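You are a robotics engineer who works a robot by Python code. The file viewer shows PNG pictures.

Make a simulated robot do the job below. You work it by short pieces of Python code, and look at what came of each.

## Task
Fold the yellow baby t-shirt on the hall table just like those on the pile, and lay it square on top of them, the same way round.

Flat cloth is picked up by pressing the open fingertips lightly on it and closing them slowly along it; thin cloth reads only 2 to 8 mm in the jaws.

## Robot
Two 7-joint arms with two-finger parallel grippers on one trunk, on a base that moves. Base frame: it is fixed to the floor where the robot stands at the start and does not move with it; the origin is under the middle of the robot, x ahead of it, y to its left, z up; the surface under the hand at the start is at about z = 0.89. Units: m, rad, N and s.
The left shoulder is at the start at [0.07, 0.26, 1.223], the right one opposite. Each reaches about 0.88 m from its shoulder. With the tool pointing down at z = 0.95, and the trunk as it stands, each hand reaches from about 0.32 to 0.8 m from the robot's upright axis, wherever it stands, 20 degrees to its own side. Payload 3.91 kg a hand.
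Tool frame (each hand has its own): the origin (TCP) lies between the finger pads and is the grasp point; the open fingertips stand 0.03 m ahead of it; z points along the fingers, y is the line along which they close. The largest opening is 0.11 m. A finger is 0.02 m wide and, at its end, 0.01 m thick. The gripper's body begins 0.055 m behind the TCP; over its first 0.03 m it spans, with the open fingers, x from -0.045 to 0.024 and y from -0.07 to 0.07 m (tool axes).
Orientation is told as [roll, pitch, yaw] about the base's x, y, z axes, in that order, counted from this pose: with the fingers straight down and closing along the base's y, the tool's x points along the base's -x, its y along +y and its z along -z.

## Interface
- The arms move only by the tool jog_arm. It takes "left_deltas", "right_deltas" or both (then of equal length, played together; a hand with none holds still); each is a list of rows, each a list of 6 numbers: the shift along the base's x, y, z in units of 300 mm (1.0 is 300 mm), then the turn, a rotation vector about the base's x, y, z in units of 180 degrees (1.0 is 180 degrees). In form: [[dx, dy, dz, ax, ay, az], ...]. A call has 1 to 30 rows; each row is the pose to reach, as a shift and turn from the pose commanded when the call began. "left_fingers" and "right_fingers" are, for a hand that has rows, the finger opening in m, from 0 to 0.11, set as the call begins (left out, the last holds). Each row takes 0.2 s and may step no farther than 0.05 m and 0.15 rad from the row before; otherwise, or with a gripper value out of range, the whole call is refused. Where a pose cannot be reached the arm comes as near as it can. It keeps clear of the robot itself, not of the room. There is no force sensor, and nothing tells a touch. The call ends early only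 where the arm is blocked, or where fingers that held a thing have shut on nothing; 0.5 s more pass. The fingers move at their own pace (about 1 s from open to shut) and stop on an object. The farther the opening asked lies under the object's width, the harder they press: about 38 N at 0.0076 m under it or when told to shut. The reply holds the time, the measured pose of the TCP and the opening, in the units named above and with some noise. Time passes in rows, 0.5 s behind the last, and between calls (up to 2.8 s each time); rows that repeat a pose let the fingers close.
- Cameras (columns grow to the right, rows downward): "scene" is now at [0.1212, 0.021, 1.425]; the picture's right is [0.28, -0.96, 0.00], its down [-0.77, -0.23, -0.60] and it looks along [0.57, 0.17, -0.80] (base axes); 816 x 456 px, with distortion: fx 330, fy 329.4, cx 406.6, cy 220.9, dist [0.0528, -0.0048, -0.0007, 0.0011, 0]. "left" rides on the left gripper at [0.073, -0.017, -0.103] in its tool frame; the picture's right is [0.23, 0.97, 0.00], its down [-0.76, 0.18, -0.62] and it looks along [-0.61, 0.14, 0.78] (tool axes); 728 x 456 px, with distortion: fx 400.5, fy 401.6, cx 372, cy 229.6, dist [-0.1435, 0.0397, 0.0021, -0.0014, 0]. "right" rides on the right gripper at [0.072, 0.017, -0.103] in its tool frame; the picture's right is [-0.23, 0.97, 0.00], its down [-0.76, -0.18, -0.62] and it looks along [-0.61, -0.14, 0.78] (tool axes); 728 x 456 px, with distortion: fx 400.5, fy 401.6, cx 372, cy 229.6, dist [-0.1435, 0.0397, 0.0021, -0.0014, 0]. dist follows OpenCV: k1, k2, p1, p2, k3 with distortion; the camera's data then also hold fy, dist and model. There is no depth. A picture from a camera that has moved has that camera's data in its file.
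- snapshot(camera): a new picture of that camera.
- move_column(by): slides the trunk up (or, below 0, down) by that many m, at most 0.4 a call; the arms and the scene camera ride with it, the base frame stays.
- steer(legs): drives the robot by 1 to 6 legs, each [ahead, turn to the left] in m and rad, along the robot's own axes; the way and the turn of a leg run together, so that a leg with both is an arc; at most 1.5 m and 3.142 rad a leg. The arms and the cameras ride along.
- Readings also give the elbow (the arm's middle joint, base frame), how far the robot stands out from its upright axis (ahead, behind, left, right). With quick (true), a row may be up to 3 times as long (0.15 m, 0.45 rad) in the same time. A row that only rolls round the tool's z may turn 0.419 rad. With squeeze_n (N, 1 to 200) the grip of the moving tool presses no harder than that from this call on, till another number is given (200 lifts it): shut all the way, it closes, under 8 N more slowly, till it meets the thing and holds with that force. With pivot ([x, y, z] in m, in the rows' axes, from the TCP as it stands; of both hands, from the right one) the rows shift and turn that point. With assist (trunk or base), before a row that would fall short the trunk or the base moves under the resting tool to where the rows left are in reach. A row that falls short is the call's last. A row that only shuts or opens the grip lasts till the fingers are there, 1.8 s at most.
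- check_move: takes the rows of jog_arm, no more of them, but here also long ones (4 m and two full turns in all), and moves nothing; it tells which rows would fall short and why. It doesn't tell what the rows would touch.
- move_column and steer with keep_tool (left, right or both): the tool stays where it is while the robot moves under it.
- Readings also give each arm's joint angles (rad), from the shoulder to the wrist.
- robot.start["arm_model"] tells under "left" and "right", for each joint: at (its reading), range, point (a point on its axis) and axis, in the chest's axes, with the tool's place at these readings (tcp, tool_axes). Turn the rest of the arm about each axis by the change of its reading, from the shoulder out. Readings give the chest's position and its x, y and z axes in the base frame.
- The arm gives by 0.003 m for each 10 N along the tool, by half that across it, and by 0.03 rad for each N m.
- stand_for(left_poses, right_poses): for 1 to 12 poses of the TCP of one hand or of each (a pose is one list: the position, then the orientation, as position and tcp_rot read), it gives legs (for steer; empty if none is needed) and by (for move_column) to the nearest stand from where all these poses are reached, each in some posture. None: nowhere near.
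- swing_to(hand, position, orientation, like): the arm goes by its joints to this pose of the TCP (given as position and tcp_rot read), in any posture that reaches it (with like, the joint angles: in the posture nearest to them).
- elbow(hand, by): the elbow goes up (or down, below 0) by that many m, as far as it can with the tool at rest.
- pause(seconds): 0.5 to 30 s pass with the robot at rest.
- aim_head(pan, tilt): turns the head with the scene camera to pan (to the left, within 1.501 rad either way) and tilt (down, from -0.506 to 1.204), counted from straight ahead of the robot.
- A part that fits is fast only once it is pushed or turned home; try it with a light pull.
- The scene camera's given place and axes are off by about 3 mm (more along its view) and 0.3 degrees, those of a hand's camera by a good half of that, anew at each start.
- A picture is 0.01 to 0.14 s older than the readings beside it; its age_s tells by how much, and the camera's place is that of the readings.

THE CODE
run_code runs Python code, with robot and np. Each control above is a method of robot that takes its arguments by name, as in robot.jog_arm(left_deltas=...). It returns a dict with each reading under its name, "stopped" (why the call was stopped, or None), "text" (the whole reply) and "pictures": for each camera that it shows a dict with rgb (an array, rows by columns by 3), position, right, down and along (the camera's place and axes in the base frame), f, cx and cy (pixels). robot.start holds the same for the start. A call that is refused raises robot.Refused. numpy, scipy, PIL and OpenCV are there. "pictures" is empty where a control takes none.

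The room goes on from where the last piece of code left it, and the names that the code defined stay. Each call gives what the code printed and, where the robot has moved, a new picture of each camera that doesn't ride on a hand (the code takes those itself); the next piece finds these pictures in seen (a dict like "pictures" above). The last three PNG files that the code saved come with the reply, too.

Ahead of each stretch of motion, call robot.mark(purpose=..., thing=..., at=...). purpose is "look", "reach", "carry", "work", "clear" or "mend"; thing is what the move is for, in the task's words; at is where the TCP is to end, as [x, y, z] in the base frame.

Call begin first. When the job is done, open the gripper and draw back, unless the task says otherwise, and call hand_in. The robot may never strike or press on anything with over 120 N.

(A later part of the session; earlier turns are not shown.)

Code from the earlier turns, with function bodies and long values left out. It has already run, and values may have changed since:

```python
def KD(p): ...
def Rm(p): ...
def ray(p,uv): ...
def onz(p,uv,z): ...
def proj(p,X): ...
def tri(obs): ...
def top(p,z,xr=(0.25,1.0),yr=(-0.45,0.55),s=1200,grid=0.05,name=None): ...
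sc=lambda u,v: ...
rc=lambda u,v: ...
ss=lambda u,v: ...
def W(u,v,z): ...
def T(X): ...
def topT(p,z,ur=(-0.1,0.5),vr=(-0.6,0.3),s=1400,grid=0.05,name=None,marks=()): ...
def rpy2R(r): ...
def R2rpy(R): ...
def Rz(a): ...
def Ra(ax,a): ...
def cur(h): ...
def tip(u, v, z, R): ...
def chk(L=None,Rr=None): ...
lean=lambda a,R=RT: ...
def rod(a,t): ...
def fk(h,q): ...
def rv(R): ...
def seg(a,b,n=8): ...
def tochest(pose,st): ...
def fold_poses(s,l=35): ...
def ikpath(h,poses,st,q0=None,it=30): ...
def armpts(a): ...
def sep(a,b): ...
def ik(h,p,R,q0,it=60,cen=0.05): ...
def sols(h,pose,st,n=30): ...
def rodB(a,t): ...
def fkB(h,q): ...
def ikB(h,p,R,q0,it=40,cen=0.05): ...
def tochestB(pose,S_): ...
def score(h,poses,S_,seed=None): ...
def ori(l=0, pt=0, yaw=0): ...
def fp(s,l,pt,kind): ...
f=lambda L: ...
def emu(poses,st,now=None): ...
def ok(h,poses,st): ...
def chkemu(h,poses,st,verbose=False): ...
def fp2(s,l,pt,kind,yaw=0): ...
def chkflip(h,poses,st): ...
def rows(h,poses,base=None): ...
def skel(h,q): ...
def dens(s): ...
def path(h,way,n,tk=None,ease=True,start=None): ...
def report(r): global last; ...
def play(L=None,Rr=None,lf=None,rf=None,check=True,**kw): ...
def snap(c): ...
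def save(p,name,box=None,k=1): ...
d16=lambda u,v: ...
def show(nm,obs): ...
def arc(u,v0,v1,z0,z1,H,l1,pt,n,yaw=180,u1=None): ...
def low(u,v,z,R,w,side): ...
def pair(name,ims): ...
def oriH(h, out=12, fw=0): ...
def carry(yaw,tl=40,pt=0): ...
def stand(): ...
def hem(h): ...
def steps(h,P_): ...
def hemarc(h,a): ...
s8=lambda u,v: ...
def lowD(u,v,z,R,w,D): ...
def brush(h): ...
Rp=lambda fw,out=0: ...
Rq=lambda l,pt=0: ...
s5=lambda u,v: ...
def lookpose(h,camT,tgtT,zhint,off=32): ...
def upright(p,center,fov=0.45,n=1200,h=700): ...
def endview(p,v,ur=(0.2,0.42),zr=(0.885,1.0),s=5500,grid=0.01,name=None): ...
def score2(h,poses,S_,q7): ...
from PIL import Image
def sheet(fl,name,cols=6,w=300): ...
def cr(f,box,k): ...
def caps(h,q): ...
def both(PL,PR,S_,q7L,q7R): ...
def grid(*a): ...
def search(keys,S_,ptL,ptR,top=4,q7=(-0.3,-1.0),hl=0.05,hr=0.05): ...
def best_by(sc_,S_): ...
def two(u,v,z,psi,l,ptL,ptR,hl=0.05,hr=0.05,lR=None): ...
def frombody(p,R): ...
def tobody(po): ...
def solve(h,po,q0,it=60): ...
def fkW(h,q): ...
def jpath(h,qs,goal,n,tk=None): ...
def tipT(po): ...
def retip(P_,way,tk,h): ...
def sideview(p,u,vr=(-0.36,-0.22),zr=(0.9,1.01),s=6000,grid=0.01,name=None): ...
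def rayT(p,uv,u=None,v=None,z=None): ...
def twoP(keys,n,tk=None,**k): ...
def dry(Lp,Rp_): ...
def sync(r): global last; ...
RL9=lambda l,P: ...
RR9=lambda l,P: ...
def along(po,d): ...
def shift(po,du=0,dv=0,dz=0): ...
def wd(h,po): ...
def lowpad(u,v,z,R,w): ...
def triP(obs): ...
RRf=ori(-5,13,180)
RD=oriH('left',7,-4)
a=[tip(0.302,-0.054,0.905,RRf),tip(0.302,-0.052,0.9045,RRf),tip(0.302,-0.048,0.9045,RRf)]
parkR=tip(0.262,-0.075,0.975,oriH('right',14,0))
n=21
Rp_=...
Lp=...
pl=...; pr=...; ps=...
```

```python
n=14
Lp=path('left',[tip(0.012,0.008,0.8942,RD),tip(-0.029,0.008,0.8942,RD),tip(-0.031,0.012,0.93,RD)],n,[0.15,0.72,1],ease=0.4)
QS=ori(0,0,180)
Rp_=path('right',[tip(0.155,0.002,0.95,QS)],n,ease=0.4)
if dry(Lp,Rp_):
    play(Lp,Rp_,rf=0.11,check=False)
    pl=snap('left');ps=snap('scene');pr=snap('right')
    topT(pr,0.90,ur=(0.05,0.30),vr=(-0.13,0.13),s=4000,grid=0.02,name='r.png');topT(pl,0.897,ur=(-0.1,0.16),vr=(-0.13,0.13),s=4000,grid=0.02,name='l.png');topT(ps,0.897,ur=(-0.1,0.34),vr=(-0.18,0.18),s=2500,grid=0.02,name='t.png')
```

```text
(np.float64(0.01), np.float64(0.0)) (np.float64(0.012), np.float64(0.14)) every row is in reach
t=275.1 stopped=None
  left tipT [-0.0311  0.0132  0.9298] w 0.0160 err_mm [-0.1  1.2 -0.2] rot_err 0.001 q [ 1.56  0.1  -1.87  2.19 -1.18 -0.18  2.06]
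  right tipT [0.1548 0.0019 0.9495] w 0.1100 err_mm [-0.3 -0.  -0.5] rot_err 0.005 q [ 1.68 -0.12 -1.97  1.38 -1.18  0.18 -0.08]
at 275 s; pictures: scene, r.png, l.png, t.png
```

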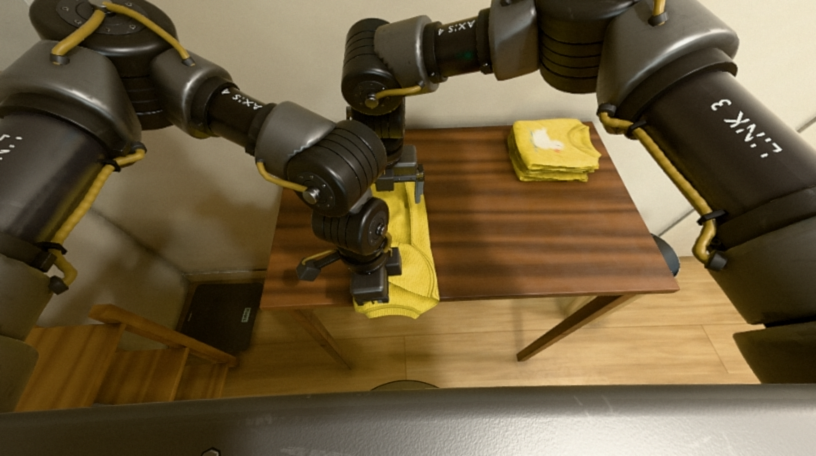

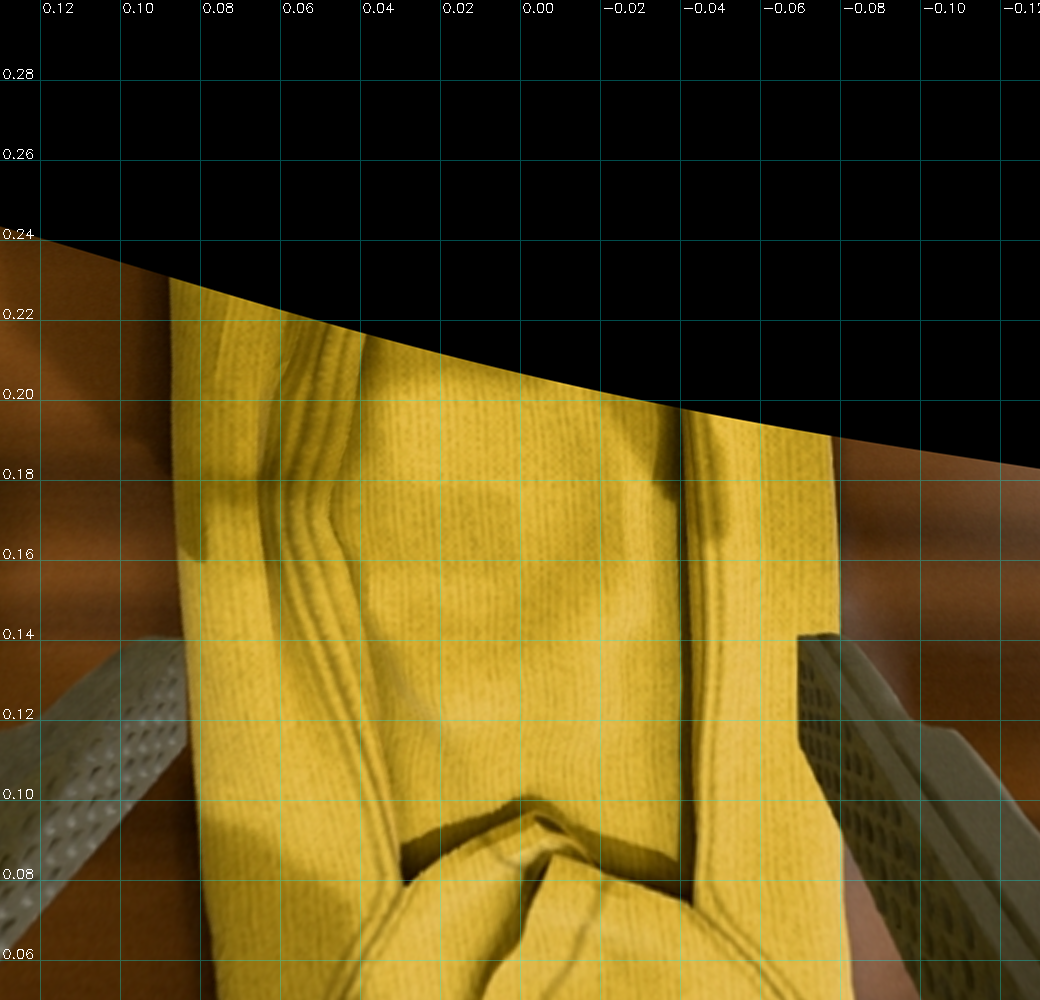

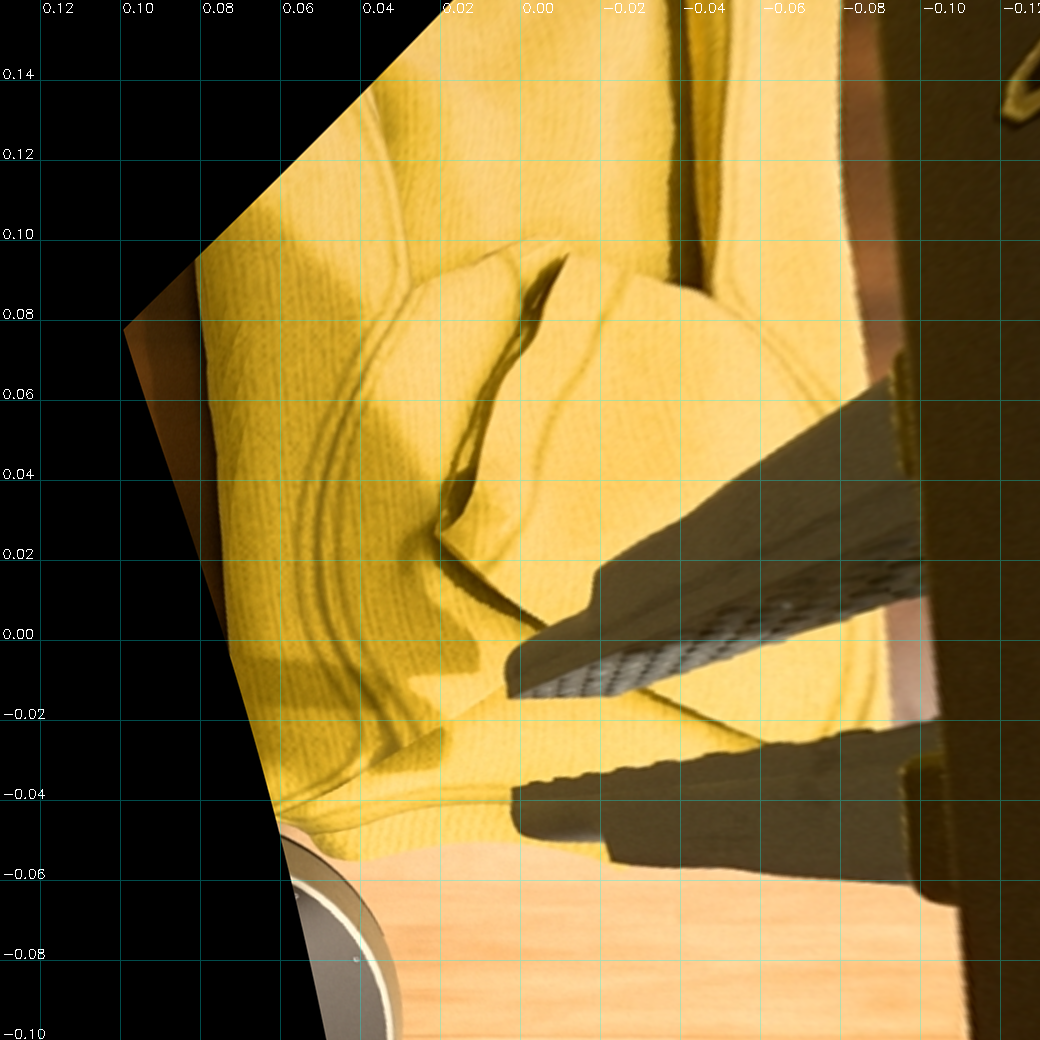

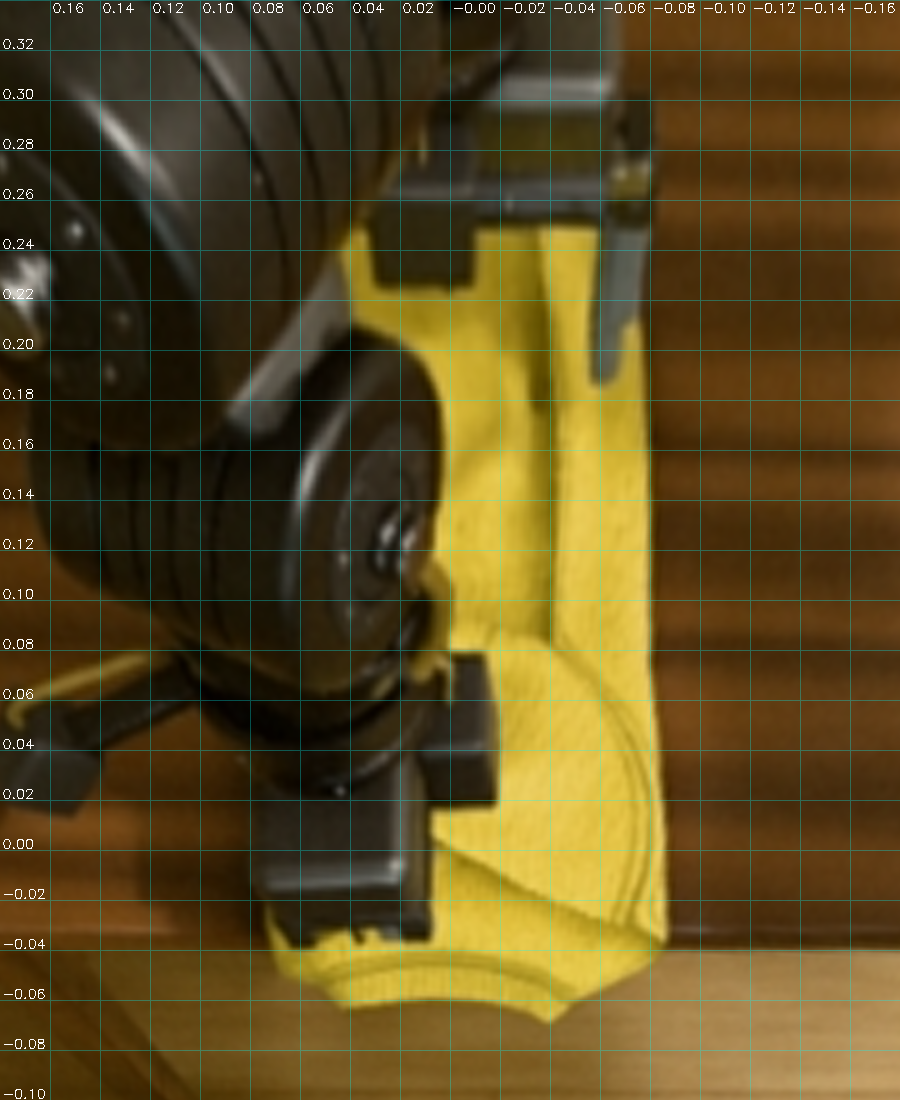

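```python
g=tip(0.148,0.004,0.8985,QS)
robot.mark(purpose='work',thing='sides of the yellow baby t-shirt',at=[float(x) for x in g[0]])
waitL=tip(0.17,0.17,0.975,oriH('left',20,0))
LL=path('left',[tip(0.03,0.12,0.965,oriH('left',14,-2)),waitL],14)
play(LL[:6],path('right',[g],6))
play(LL[6:],[g]*4+path('right',[tip(0.16,0.002,0.945,QS)],4,start=g),rf=0.066)
pl=snap('left');ps=snap('scene');pr=snap('right')
topT(pr,0.90,ur=(0.05,0.24),vr=(-0.13,0.13),s=4000,grid=0.02,name='r.png');save(pl,'l.png',None,1.4);topT(ps,0.897,ur=(-0.1,0.34),vr=(-0.18,0.18),s=2500,grid=0.02,name='t.png')
```

```text
t=277.0 stopped=None
  left tipT [0.018  0.1061 0.962 ] w 0.0160 err_mm [0.4 0.1 0.2] rot_err 0.003 q [ 1.61  0.51 -1.83  2.29 -1.13 -0.13  1.75]
  right tipT [0.1483 0.0042 0.8986] w 0.1100 err_mm [0.3 0.2 0.1] rot_err 0.001 q [ 1.59 -0.14 -2.02  1.33 -1.14  0.12 -0.09]
t=279.0 stopped=None
  left tipT [0.1702 0.1706 0.9746] w 0.0160 err_mm [ 0.2  0.8 -0.4] rot_err 0.004 q [ 1.61  0.68 -1.82  1.77 -1.03  0.14  1.12]
  right tipT [0.1598 0.0024 0.9451] w 0.0661 err_mm [-0.2  0.4  0.1] rot_err 0.001 q [ 1.66 -0.13 -1.99  1.35 -1.17  0.18 -0.1 ]
at 279 s; pictures: scene, r.png, l.png, t.png
```

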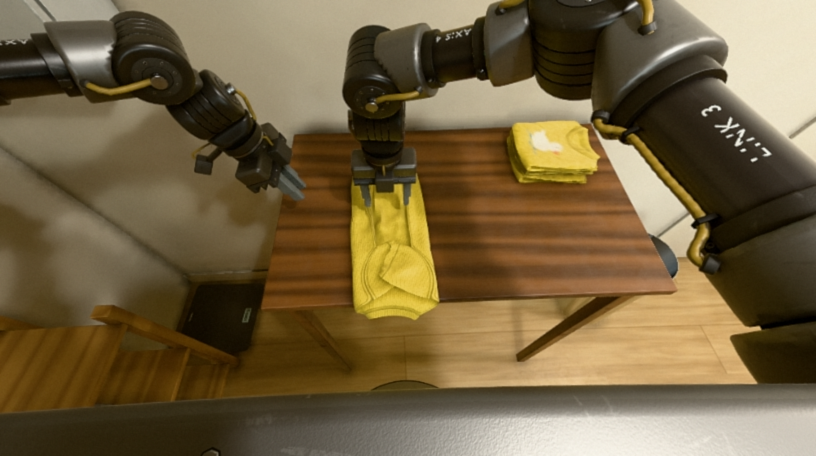

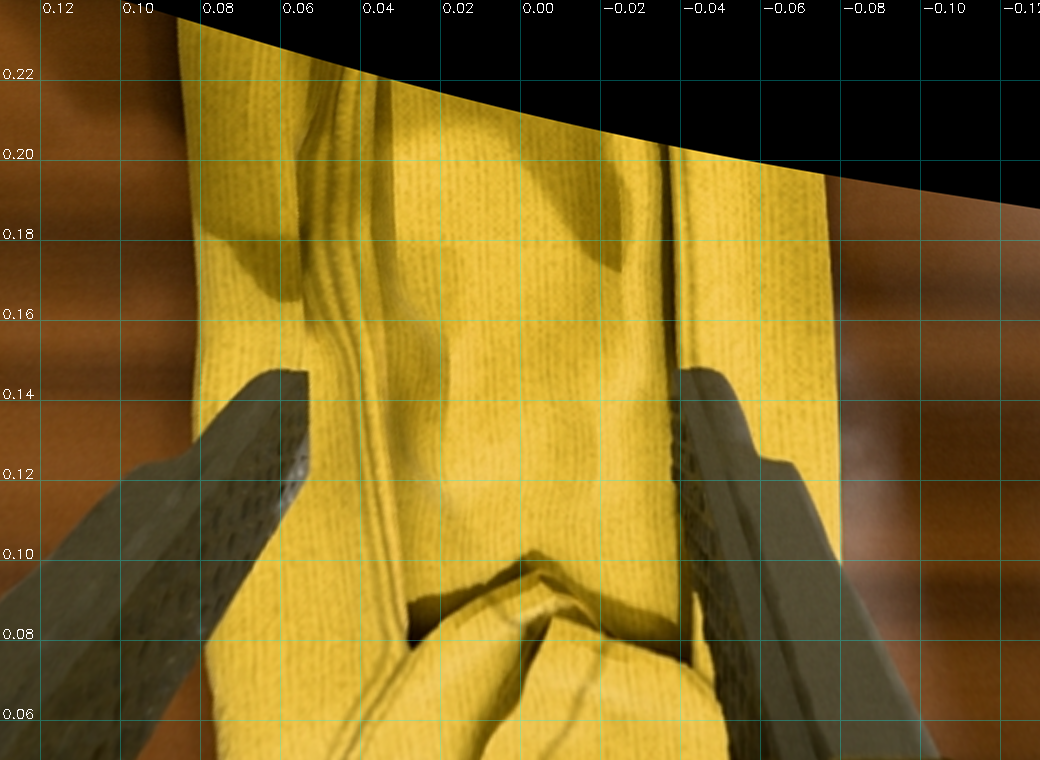

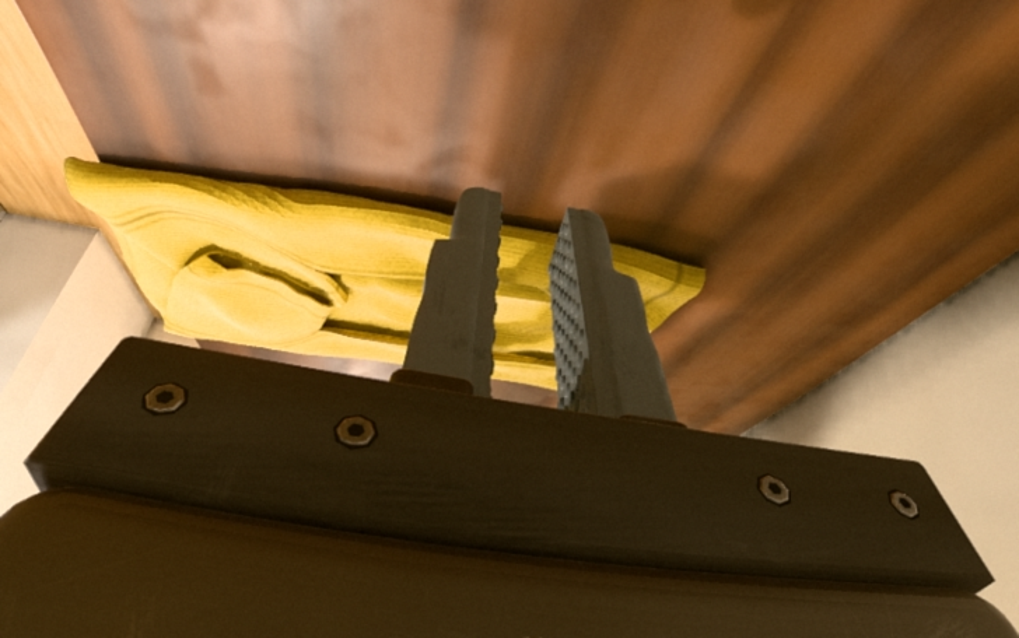

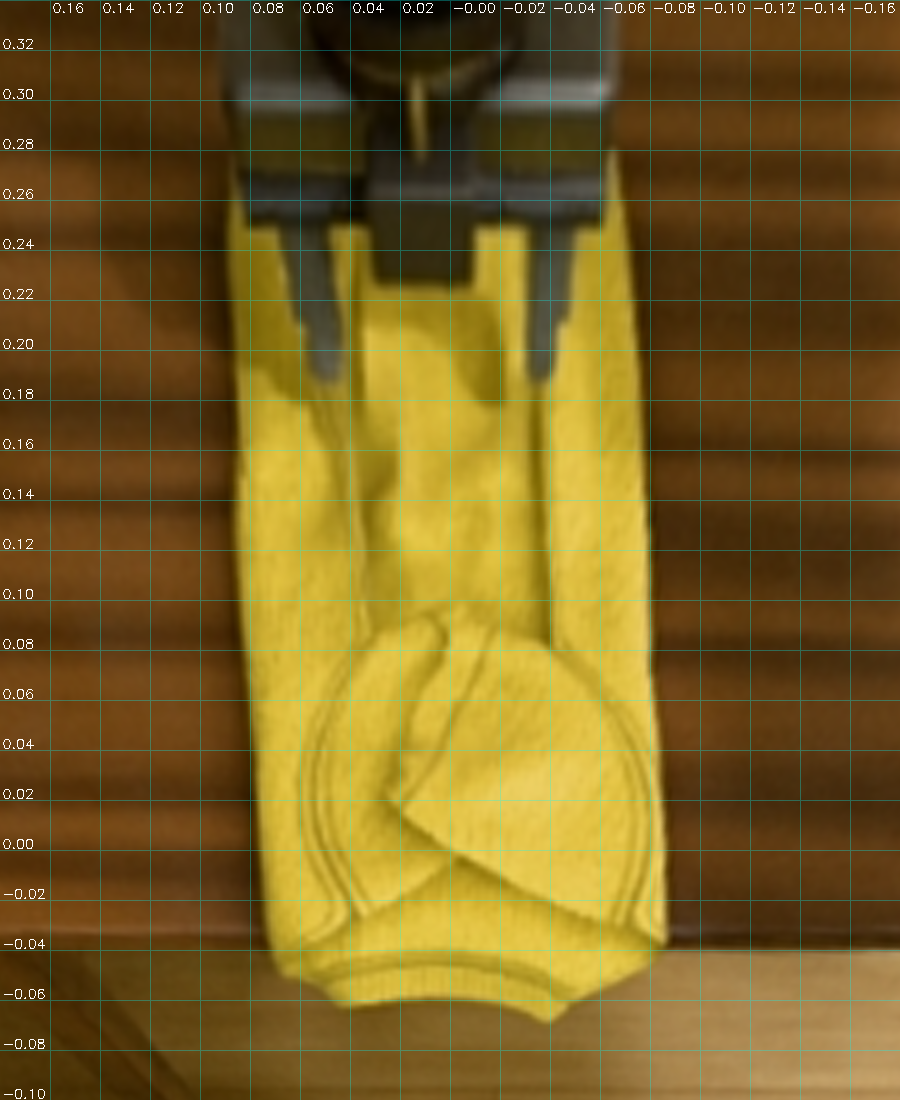

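```python
HL_,HR_=oriH('left',13,0),oriH('right',13,0)
n=15
Lp=path('left',[tip(0.255,0.071,0.935,HL_)],n);Rp_=path('right',[tip(0.215,-0.05,0.955,Rz(np.radians(-50))@ori(8,0,180)),tip(0.255,-0.048,0.935,HR_)],n,[0.55,1],ease=0.5)
robot.mark(purpose='reach',thing='hem of the yellow baby t-shirt',at=[float(x) for x in tip(0.255,0.063,0.894,HL_)[0]])
if dry(Lp,Rp_):
    play(Lp,Rp_,lf=0.032,rf=0.032,check=False)
    pl=snap('left');ps=snap('scene');pr=snap('right')
    a=topT(pl,0.897,ur=(0.17,0.31),vr=(-0.09,0.11),s=4500,grid=0.01);b=topT(pr,0.897,ur=(0.17,0.31),vr=(-0.09,0.11),s=4500,grid=0.01);pair('r.png',[a,b]);topT(ps,0.897,ur=(-0.1,0.34),vr=(-0.18,0.18),s=2500,grid=0.02,name='t.png')
```

```text
(np.float64(0.015), np.float64(0.013)) (np.float64(0.011), np.float64(0.135)) every row is in reach
t=282.5 stopped=None
  left tipT [0.2551 0.0714 0.9345] w 0.0320 err_mm [-0.   0.5 -0.5] rot_err 0.005 q [ 1.56  0.24 -1.88  1.21 -1.07  0.21  1.04]
  right tipT [ 0.2551 -0.0476  0.9352] w 0.0321 err_mm [0.1 0.4 0.2] rot_err 0.001 q [ 1.48  0.06 -1.71  0.98 -1.22  0.14  0.93]
at 283 s; pictures: scene, r.png, t.png
```

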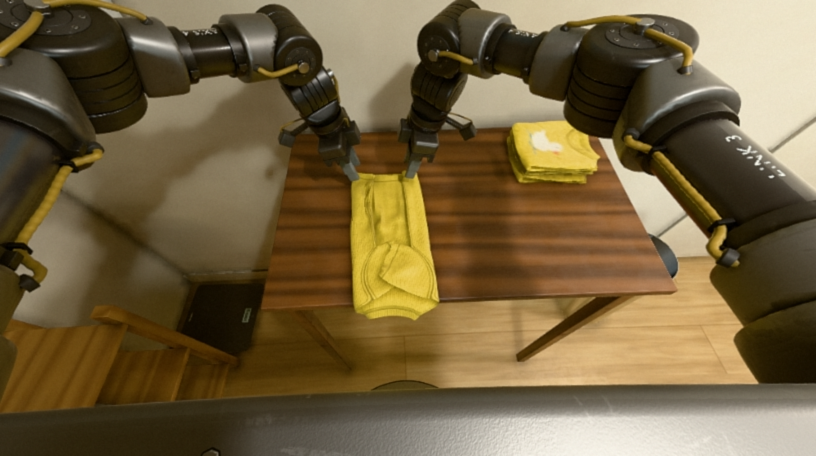

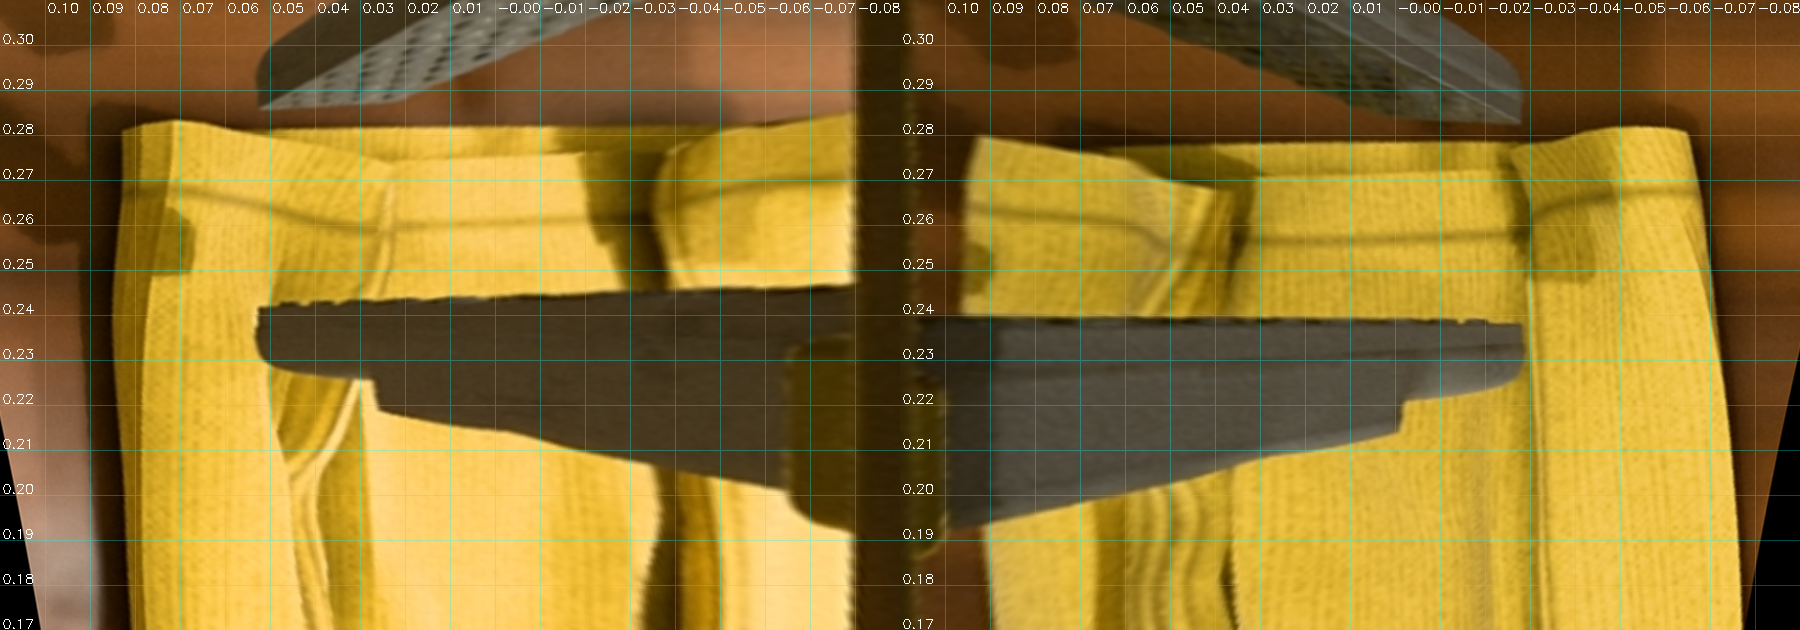

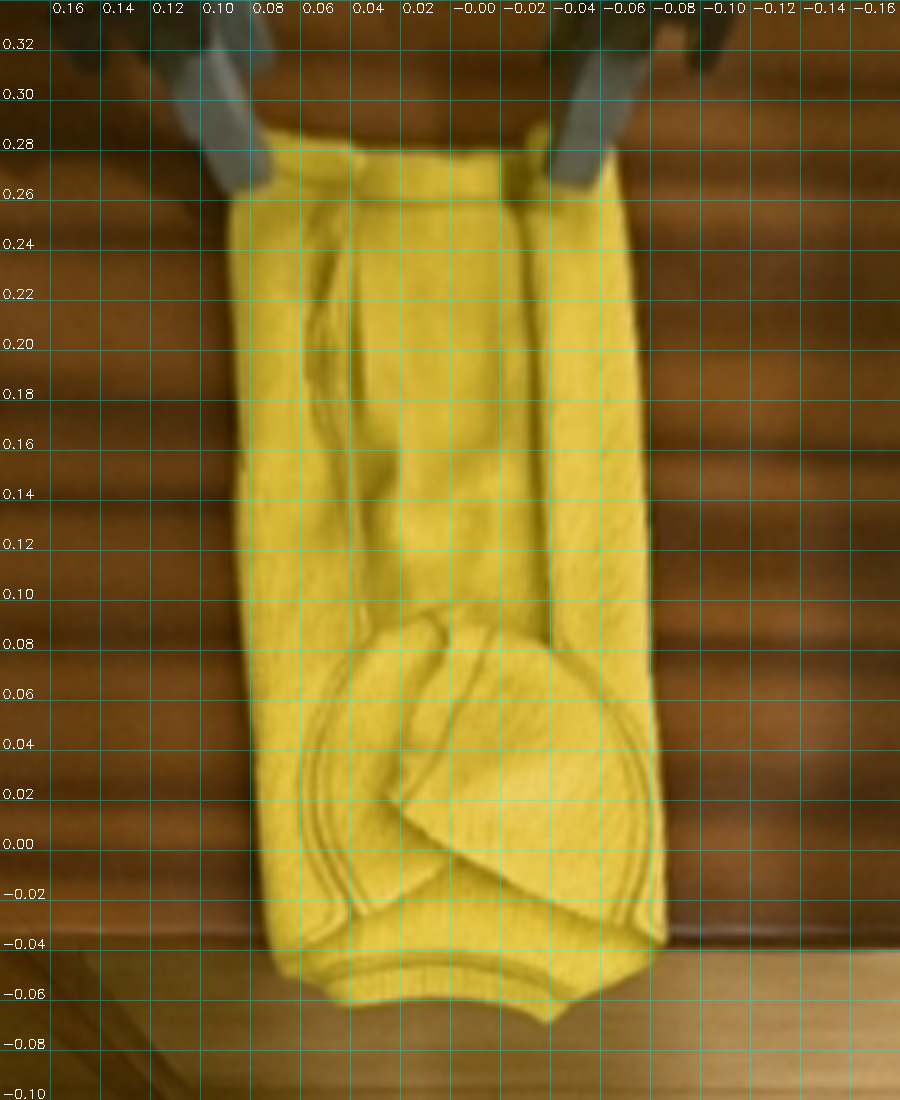

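```python
gl=tip(0.258,0.061,0.894,HL_);gr=tip(0.256,-0.044,0.894,HR_)
Lp=path('left',[tip(0.258,0.062,0.912,HL_),gl],7,[0.55,1]);Rp_=path('right',[tip(0.256,-0.044,0.912,HR_),gr],7,[0.55,1])
play(Lp,Rp_)
pl0=snap('left');pr0=snap('right')
Lp=[shift(gl,-0.013*min(1,(i+1)/8)) for i in range(10)];Rp_=[shift(gr,-0.013*min(1,(i+1)/8)) for i in range(10)]
play(Lp,Rp_,lf=0.0,rf=0.0,squeeze_n=6)
pl=snap('left');pr=snap('right')
cu=lambda p,b=(200,20,560,280),k=2.5:np.array(Image.fromarray(p['rgb'][b[1]:b[3],b[0]:b[2]]).resize((int((b[2]-b[0])*k),int((b[3]-b[1])*k)),Image.BICUBIC))
pair('l.png',[cu(pl0),cu(pr0)]);pair('r.png',[cu(pl),cu(pr)])
```

```text
t=284.2 stopped=None
  left tipT [0.2581 0.0615 0.896 ] w 0.0320 err_mm [0.  0.6 2. ] rot_err 0.007 q [ 1.49  0.18 -1.9   1.11 -1.03  0.2   1.  ]
  right tipT [ 0.2556 -0.0437  0.8963] w 0.0321 err_mm [-0.4  0.3  2.3] rot_err 0.004 q [ 1.42  0.02 -1.74  0.89 -1.17  0.14  0.87]
t=286.3 stopped=None
  left tipT [0.2452 0.0608 0.896 ] w 0.0082 err_mm [ 0.1 -0.1  2. ] rot_err 0.005 q [ 1.5   0.21 -1.92  1.19 -1.01  0.18  1.06]
  right tipT [ 0.2434 -0.0436  0.8965] w 0.0031 err_mm [0.3 0.3 2.5] rot_err 0.006 q [ 1.42  0.06 -1.75  1.   -1.15  0.1   0.94]
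at 286 s; pictures: scene, l.png, r.png
```

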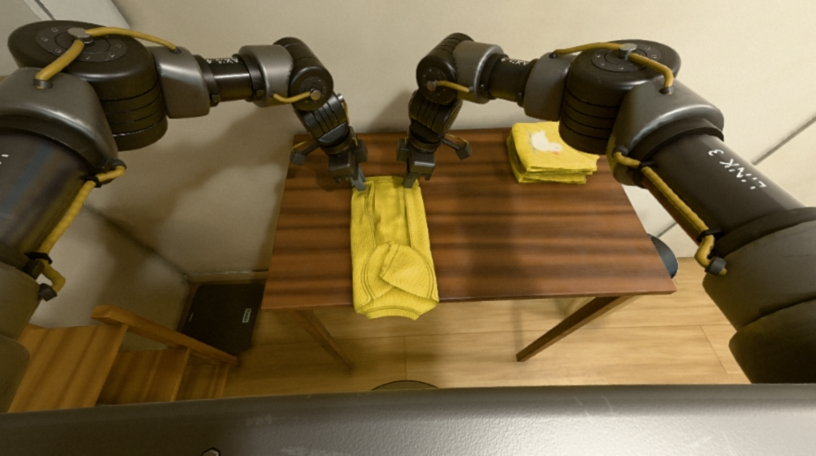

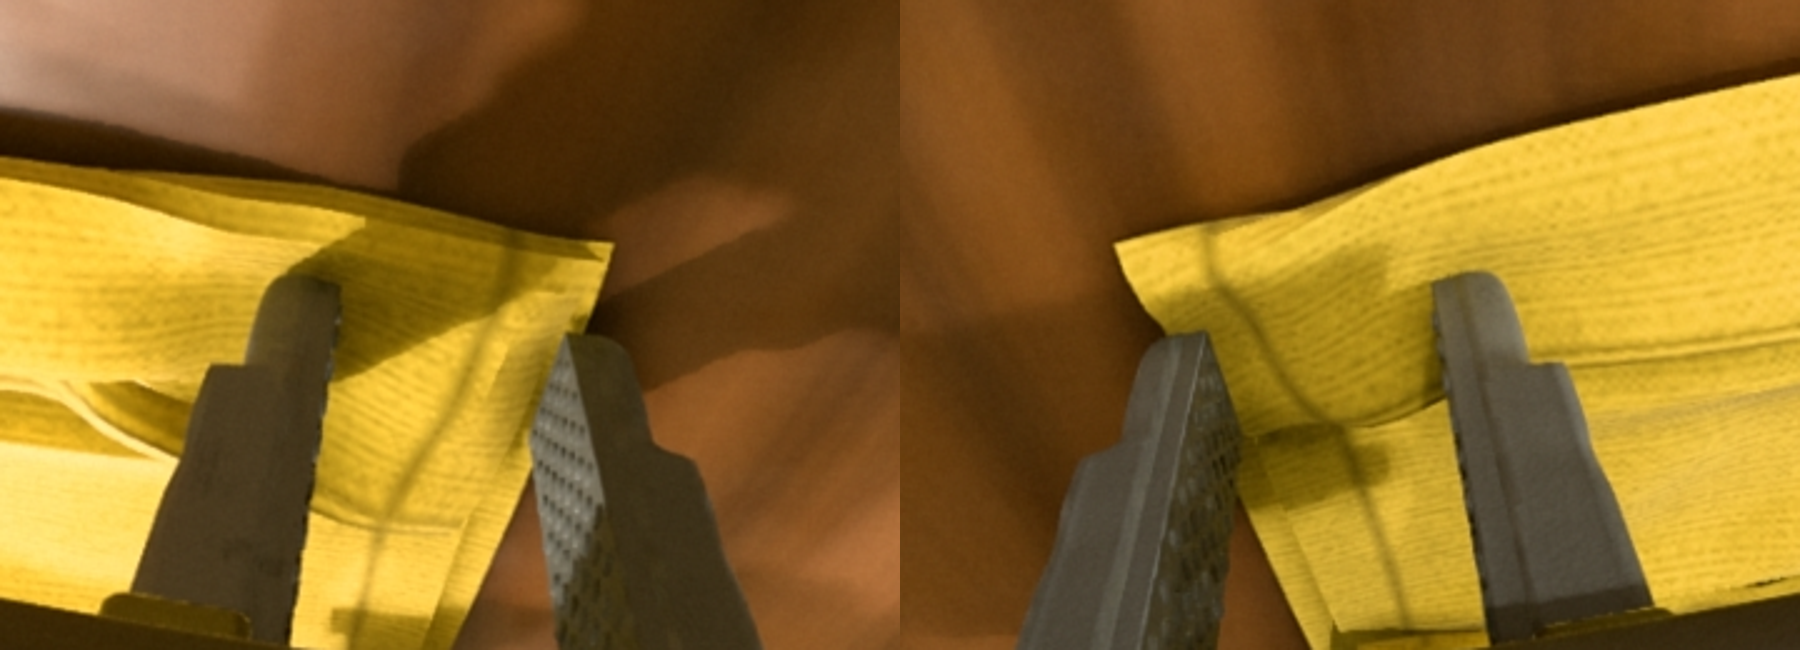

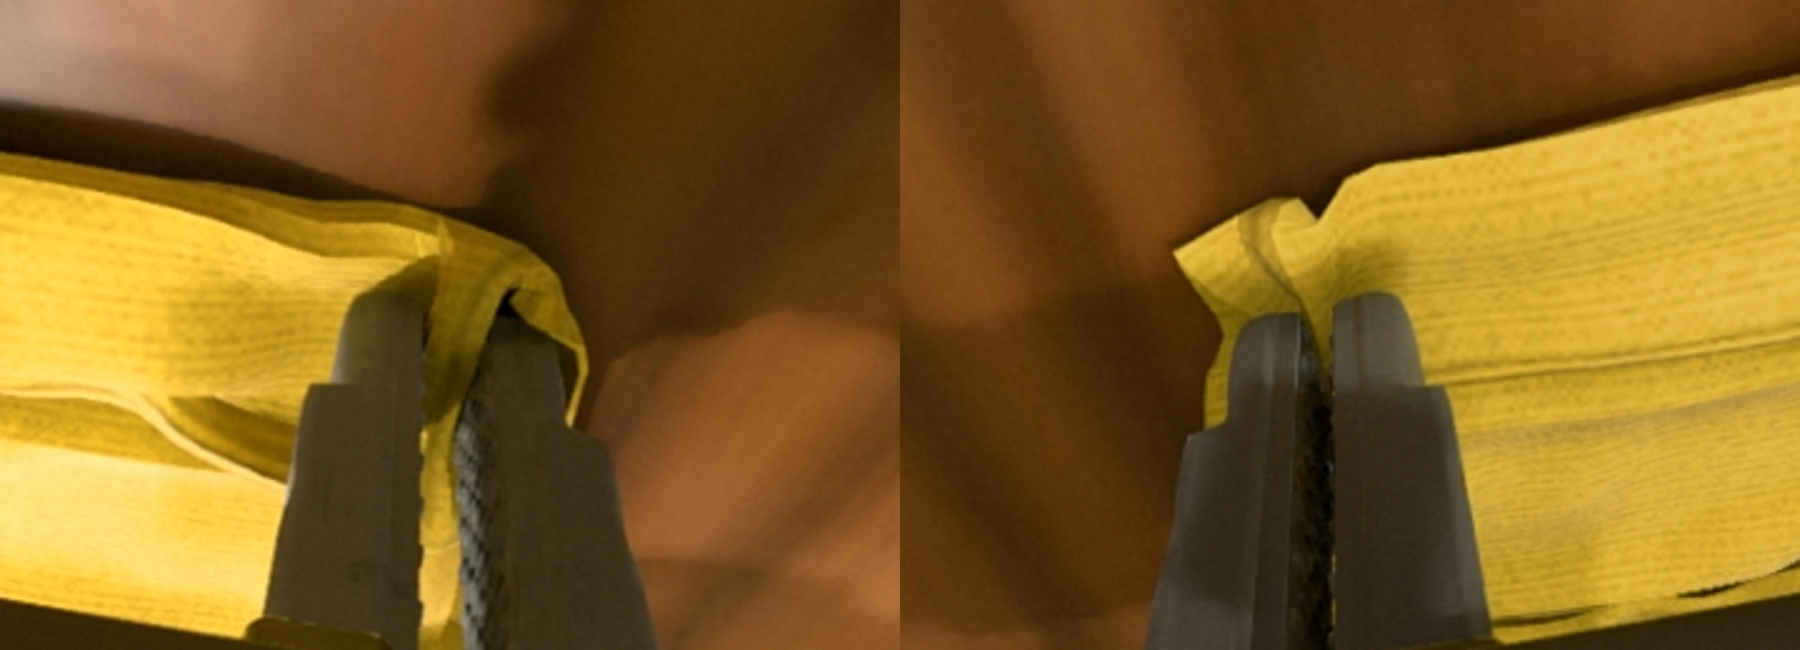

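```python
robot.mark(purpose='work',thing='hem of the yellow baby t-shirt',at=[float(x) for x in tip(-0.03,0.043,0.915,HL_)[0]])
Lp=path('left',[tip(0.238,0.060,0.93,HL_)],5);Rp_=path('right',[tip(0.236,-0.044,0.93,HR_)],5)
play(Lp,Rp_,lf=0.0,rf=0.0,squeeze_n=12)
pl=snap('left');pr=snap('right');ps=snap('scene')
pair('r.png',[cu(pl,(200,20,600,330),2.3),cu(pr,(160,20,560,330),2.3)]);save(ps,'s.png',(330,140,450,240),9)
```

```text
t=287.7 stopped=None
  left tipT [0.2379 0.0607 0.9301] w 0.0058 err_mm [-0.2  0.7  0.1] rot_err 0.005 q [ 1.55  0.24 -1.87  1.29 -1.06  0.17  1.11]
  right tipT [ 0.236  -0.0438  0.93  ] w 0.0034 err_mm [ 0.1  0.1 -0. ] rot_err 0.005 q [ 1.47  0.09 -1.7   1.1  -1.21  0.1   1.  ]
at 288 s; pictures: scene, r.png, s.png
```

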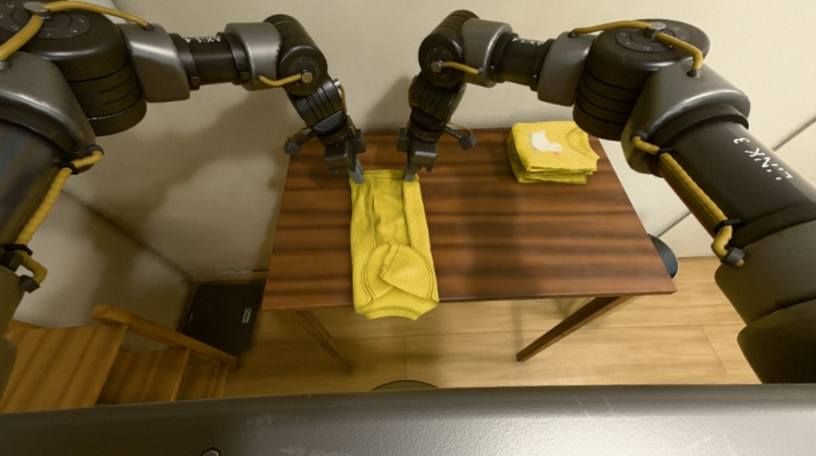

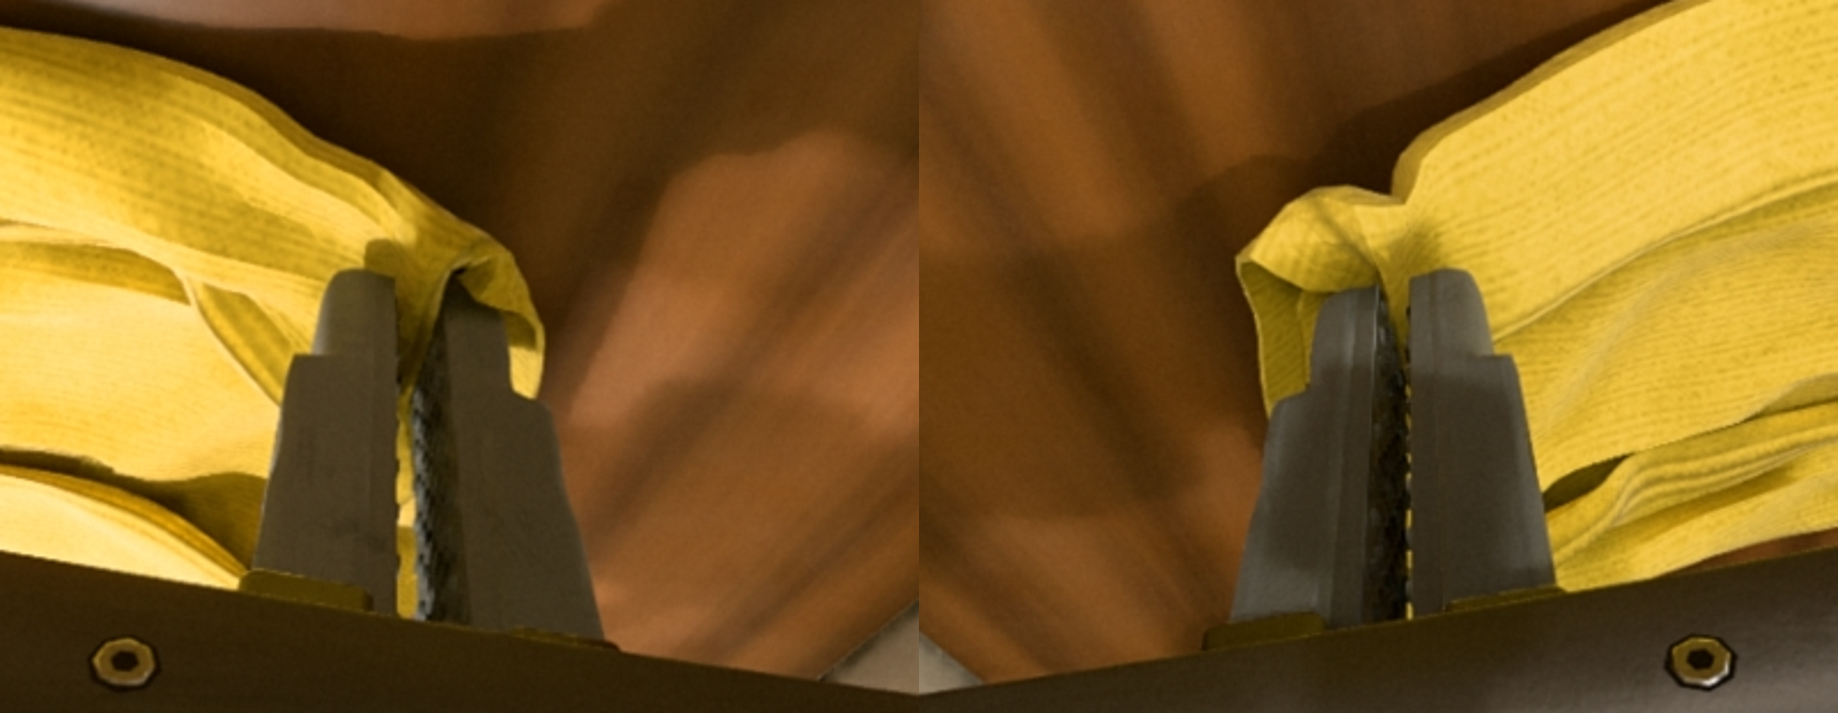

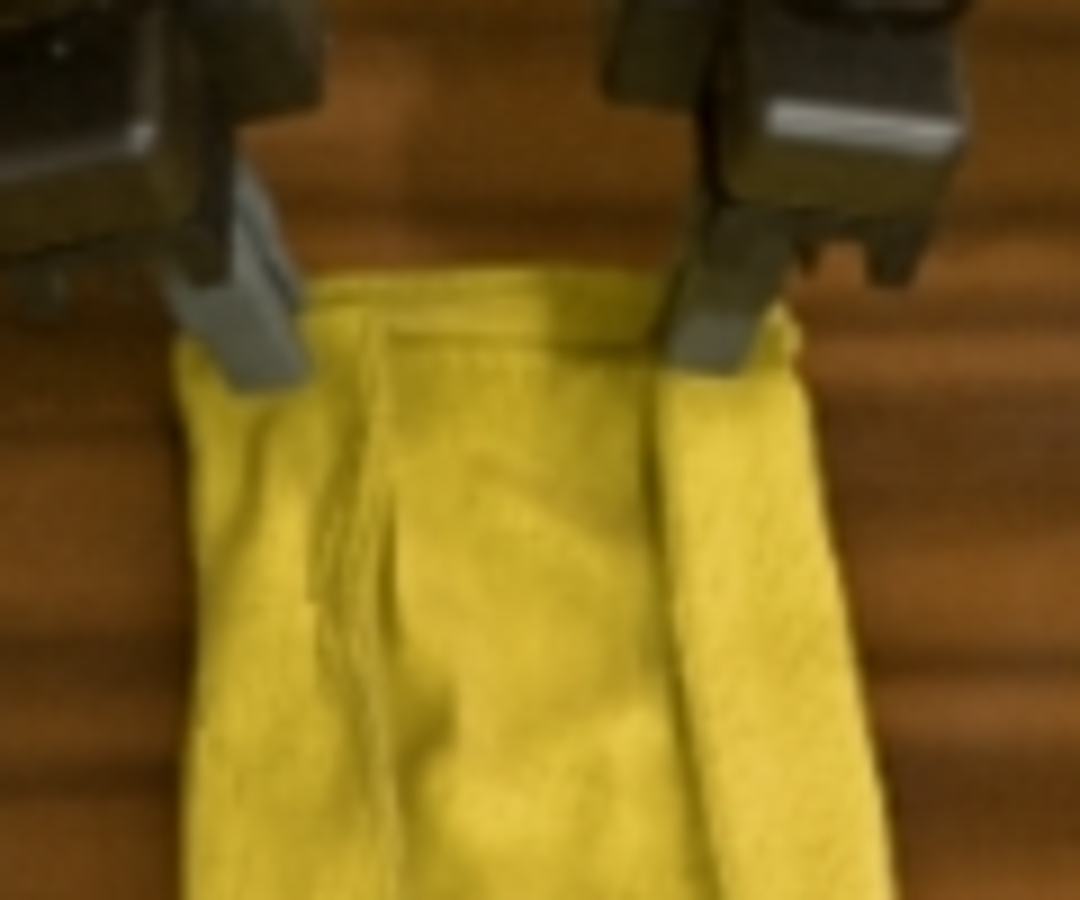

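```python
hl_=lambda u,v,z,fw:tip(u,v,z,oriH('left',13,fw));hr_=lambda u,v,z,fw:tip(u,v,z,oriH('right',13,fw))
for fw in(12,7,2):
    Lp=path('left',[hl_(0.19,0.058,0.985,0),hl_(0.11,0.054,1.012,0),hl_(0.03,0.049,0.985,fw*0.4),hl_(-0.029,0.047,0.922,fw)],17,ease=0.6)
    Rp_=path('right',[hr_(0.187,-0.047,0.985,0),hr_(0.106,-0.052,1.012,0),hr_(0.025,-0.057,0.985,fw*0.4),hr_(-0.034,-0.059,0.922,fw)],17,ease=0.6)
    if dry(Lp,Rp_): break
play(Lp,Rp_,check=False)
pl=snap('left');pr=snap('right');ps=snap('scene')
save(pl,'l.png',None,1.5);save(pr,'r.png',None,1.5);topT(ps,0.905,ur=(-0.1,0.16),vr=(-0.15,0.15),s=3200,grid=0.02,name='t.png')
```

```text
(np.float64(0.027), np.float64(0.032)) (np.float64(0.027), np.float64(0.032)) every row is in reach
t=291.8 stopped=None
  left tipT [-0.029   0.0478  0.9215] w 0.0058 err_mm [ 0.   0.9 -0.5] rot_err 0.003 q [ 1.57  0.09 -2.07  2.43 -1.19 -0.68  2.25]
  right tipT [-0.0341 -0.0584  0.9223] w 0.0034 err_mm [-0.1  0.6  0.3] rot_err 0.003 q [ 1.57  0.02 -2.05  2.38 -1.18 -0.64  2.23]
at 292 s; pictures: scene, l.png, r.png, t.png
```

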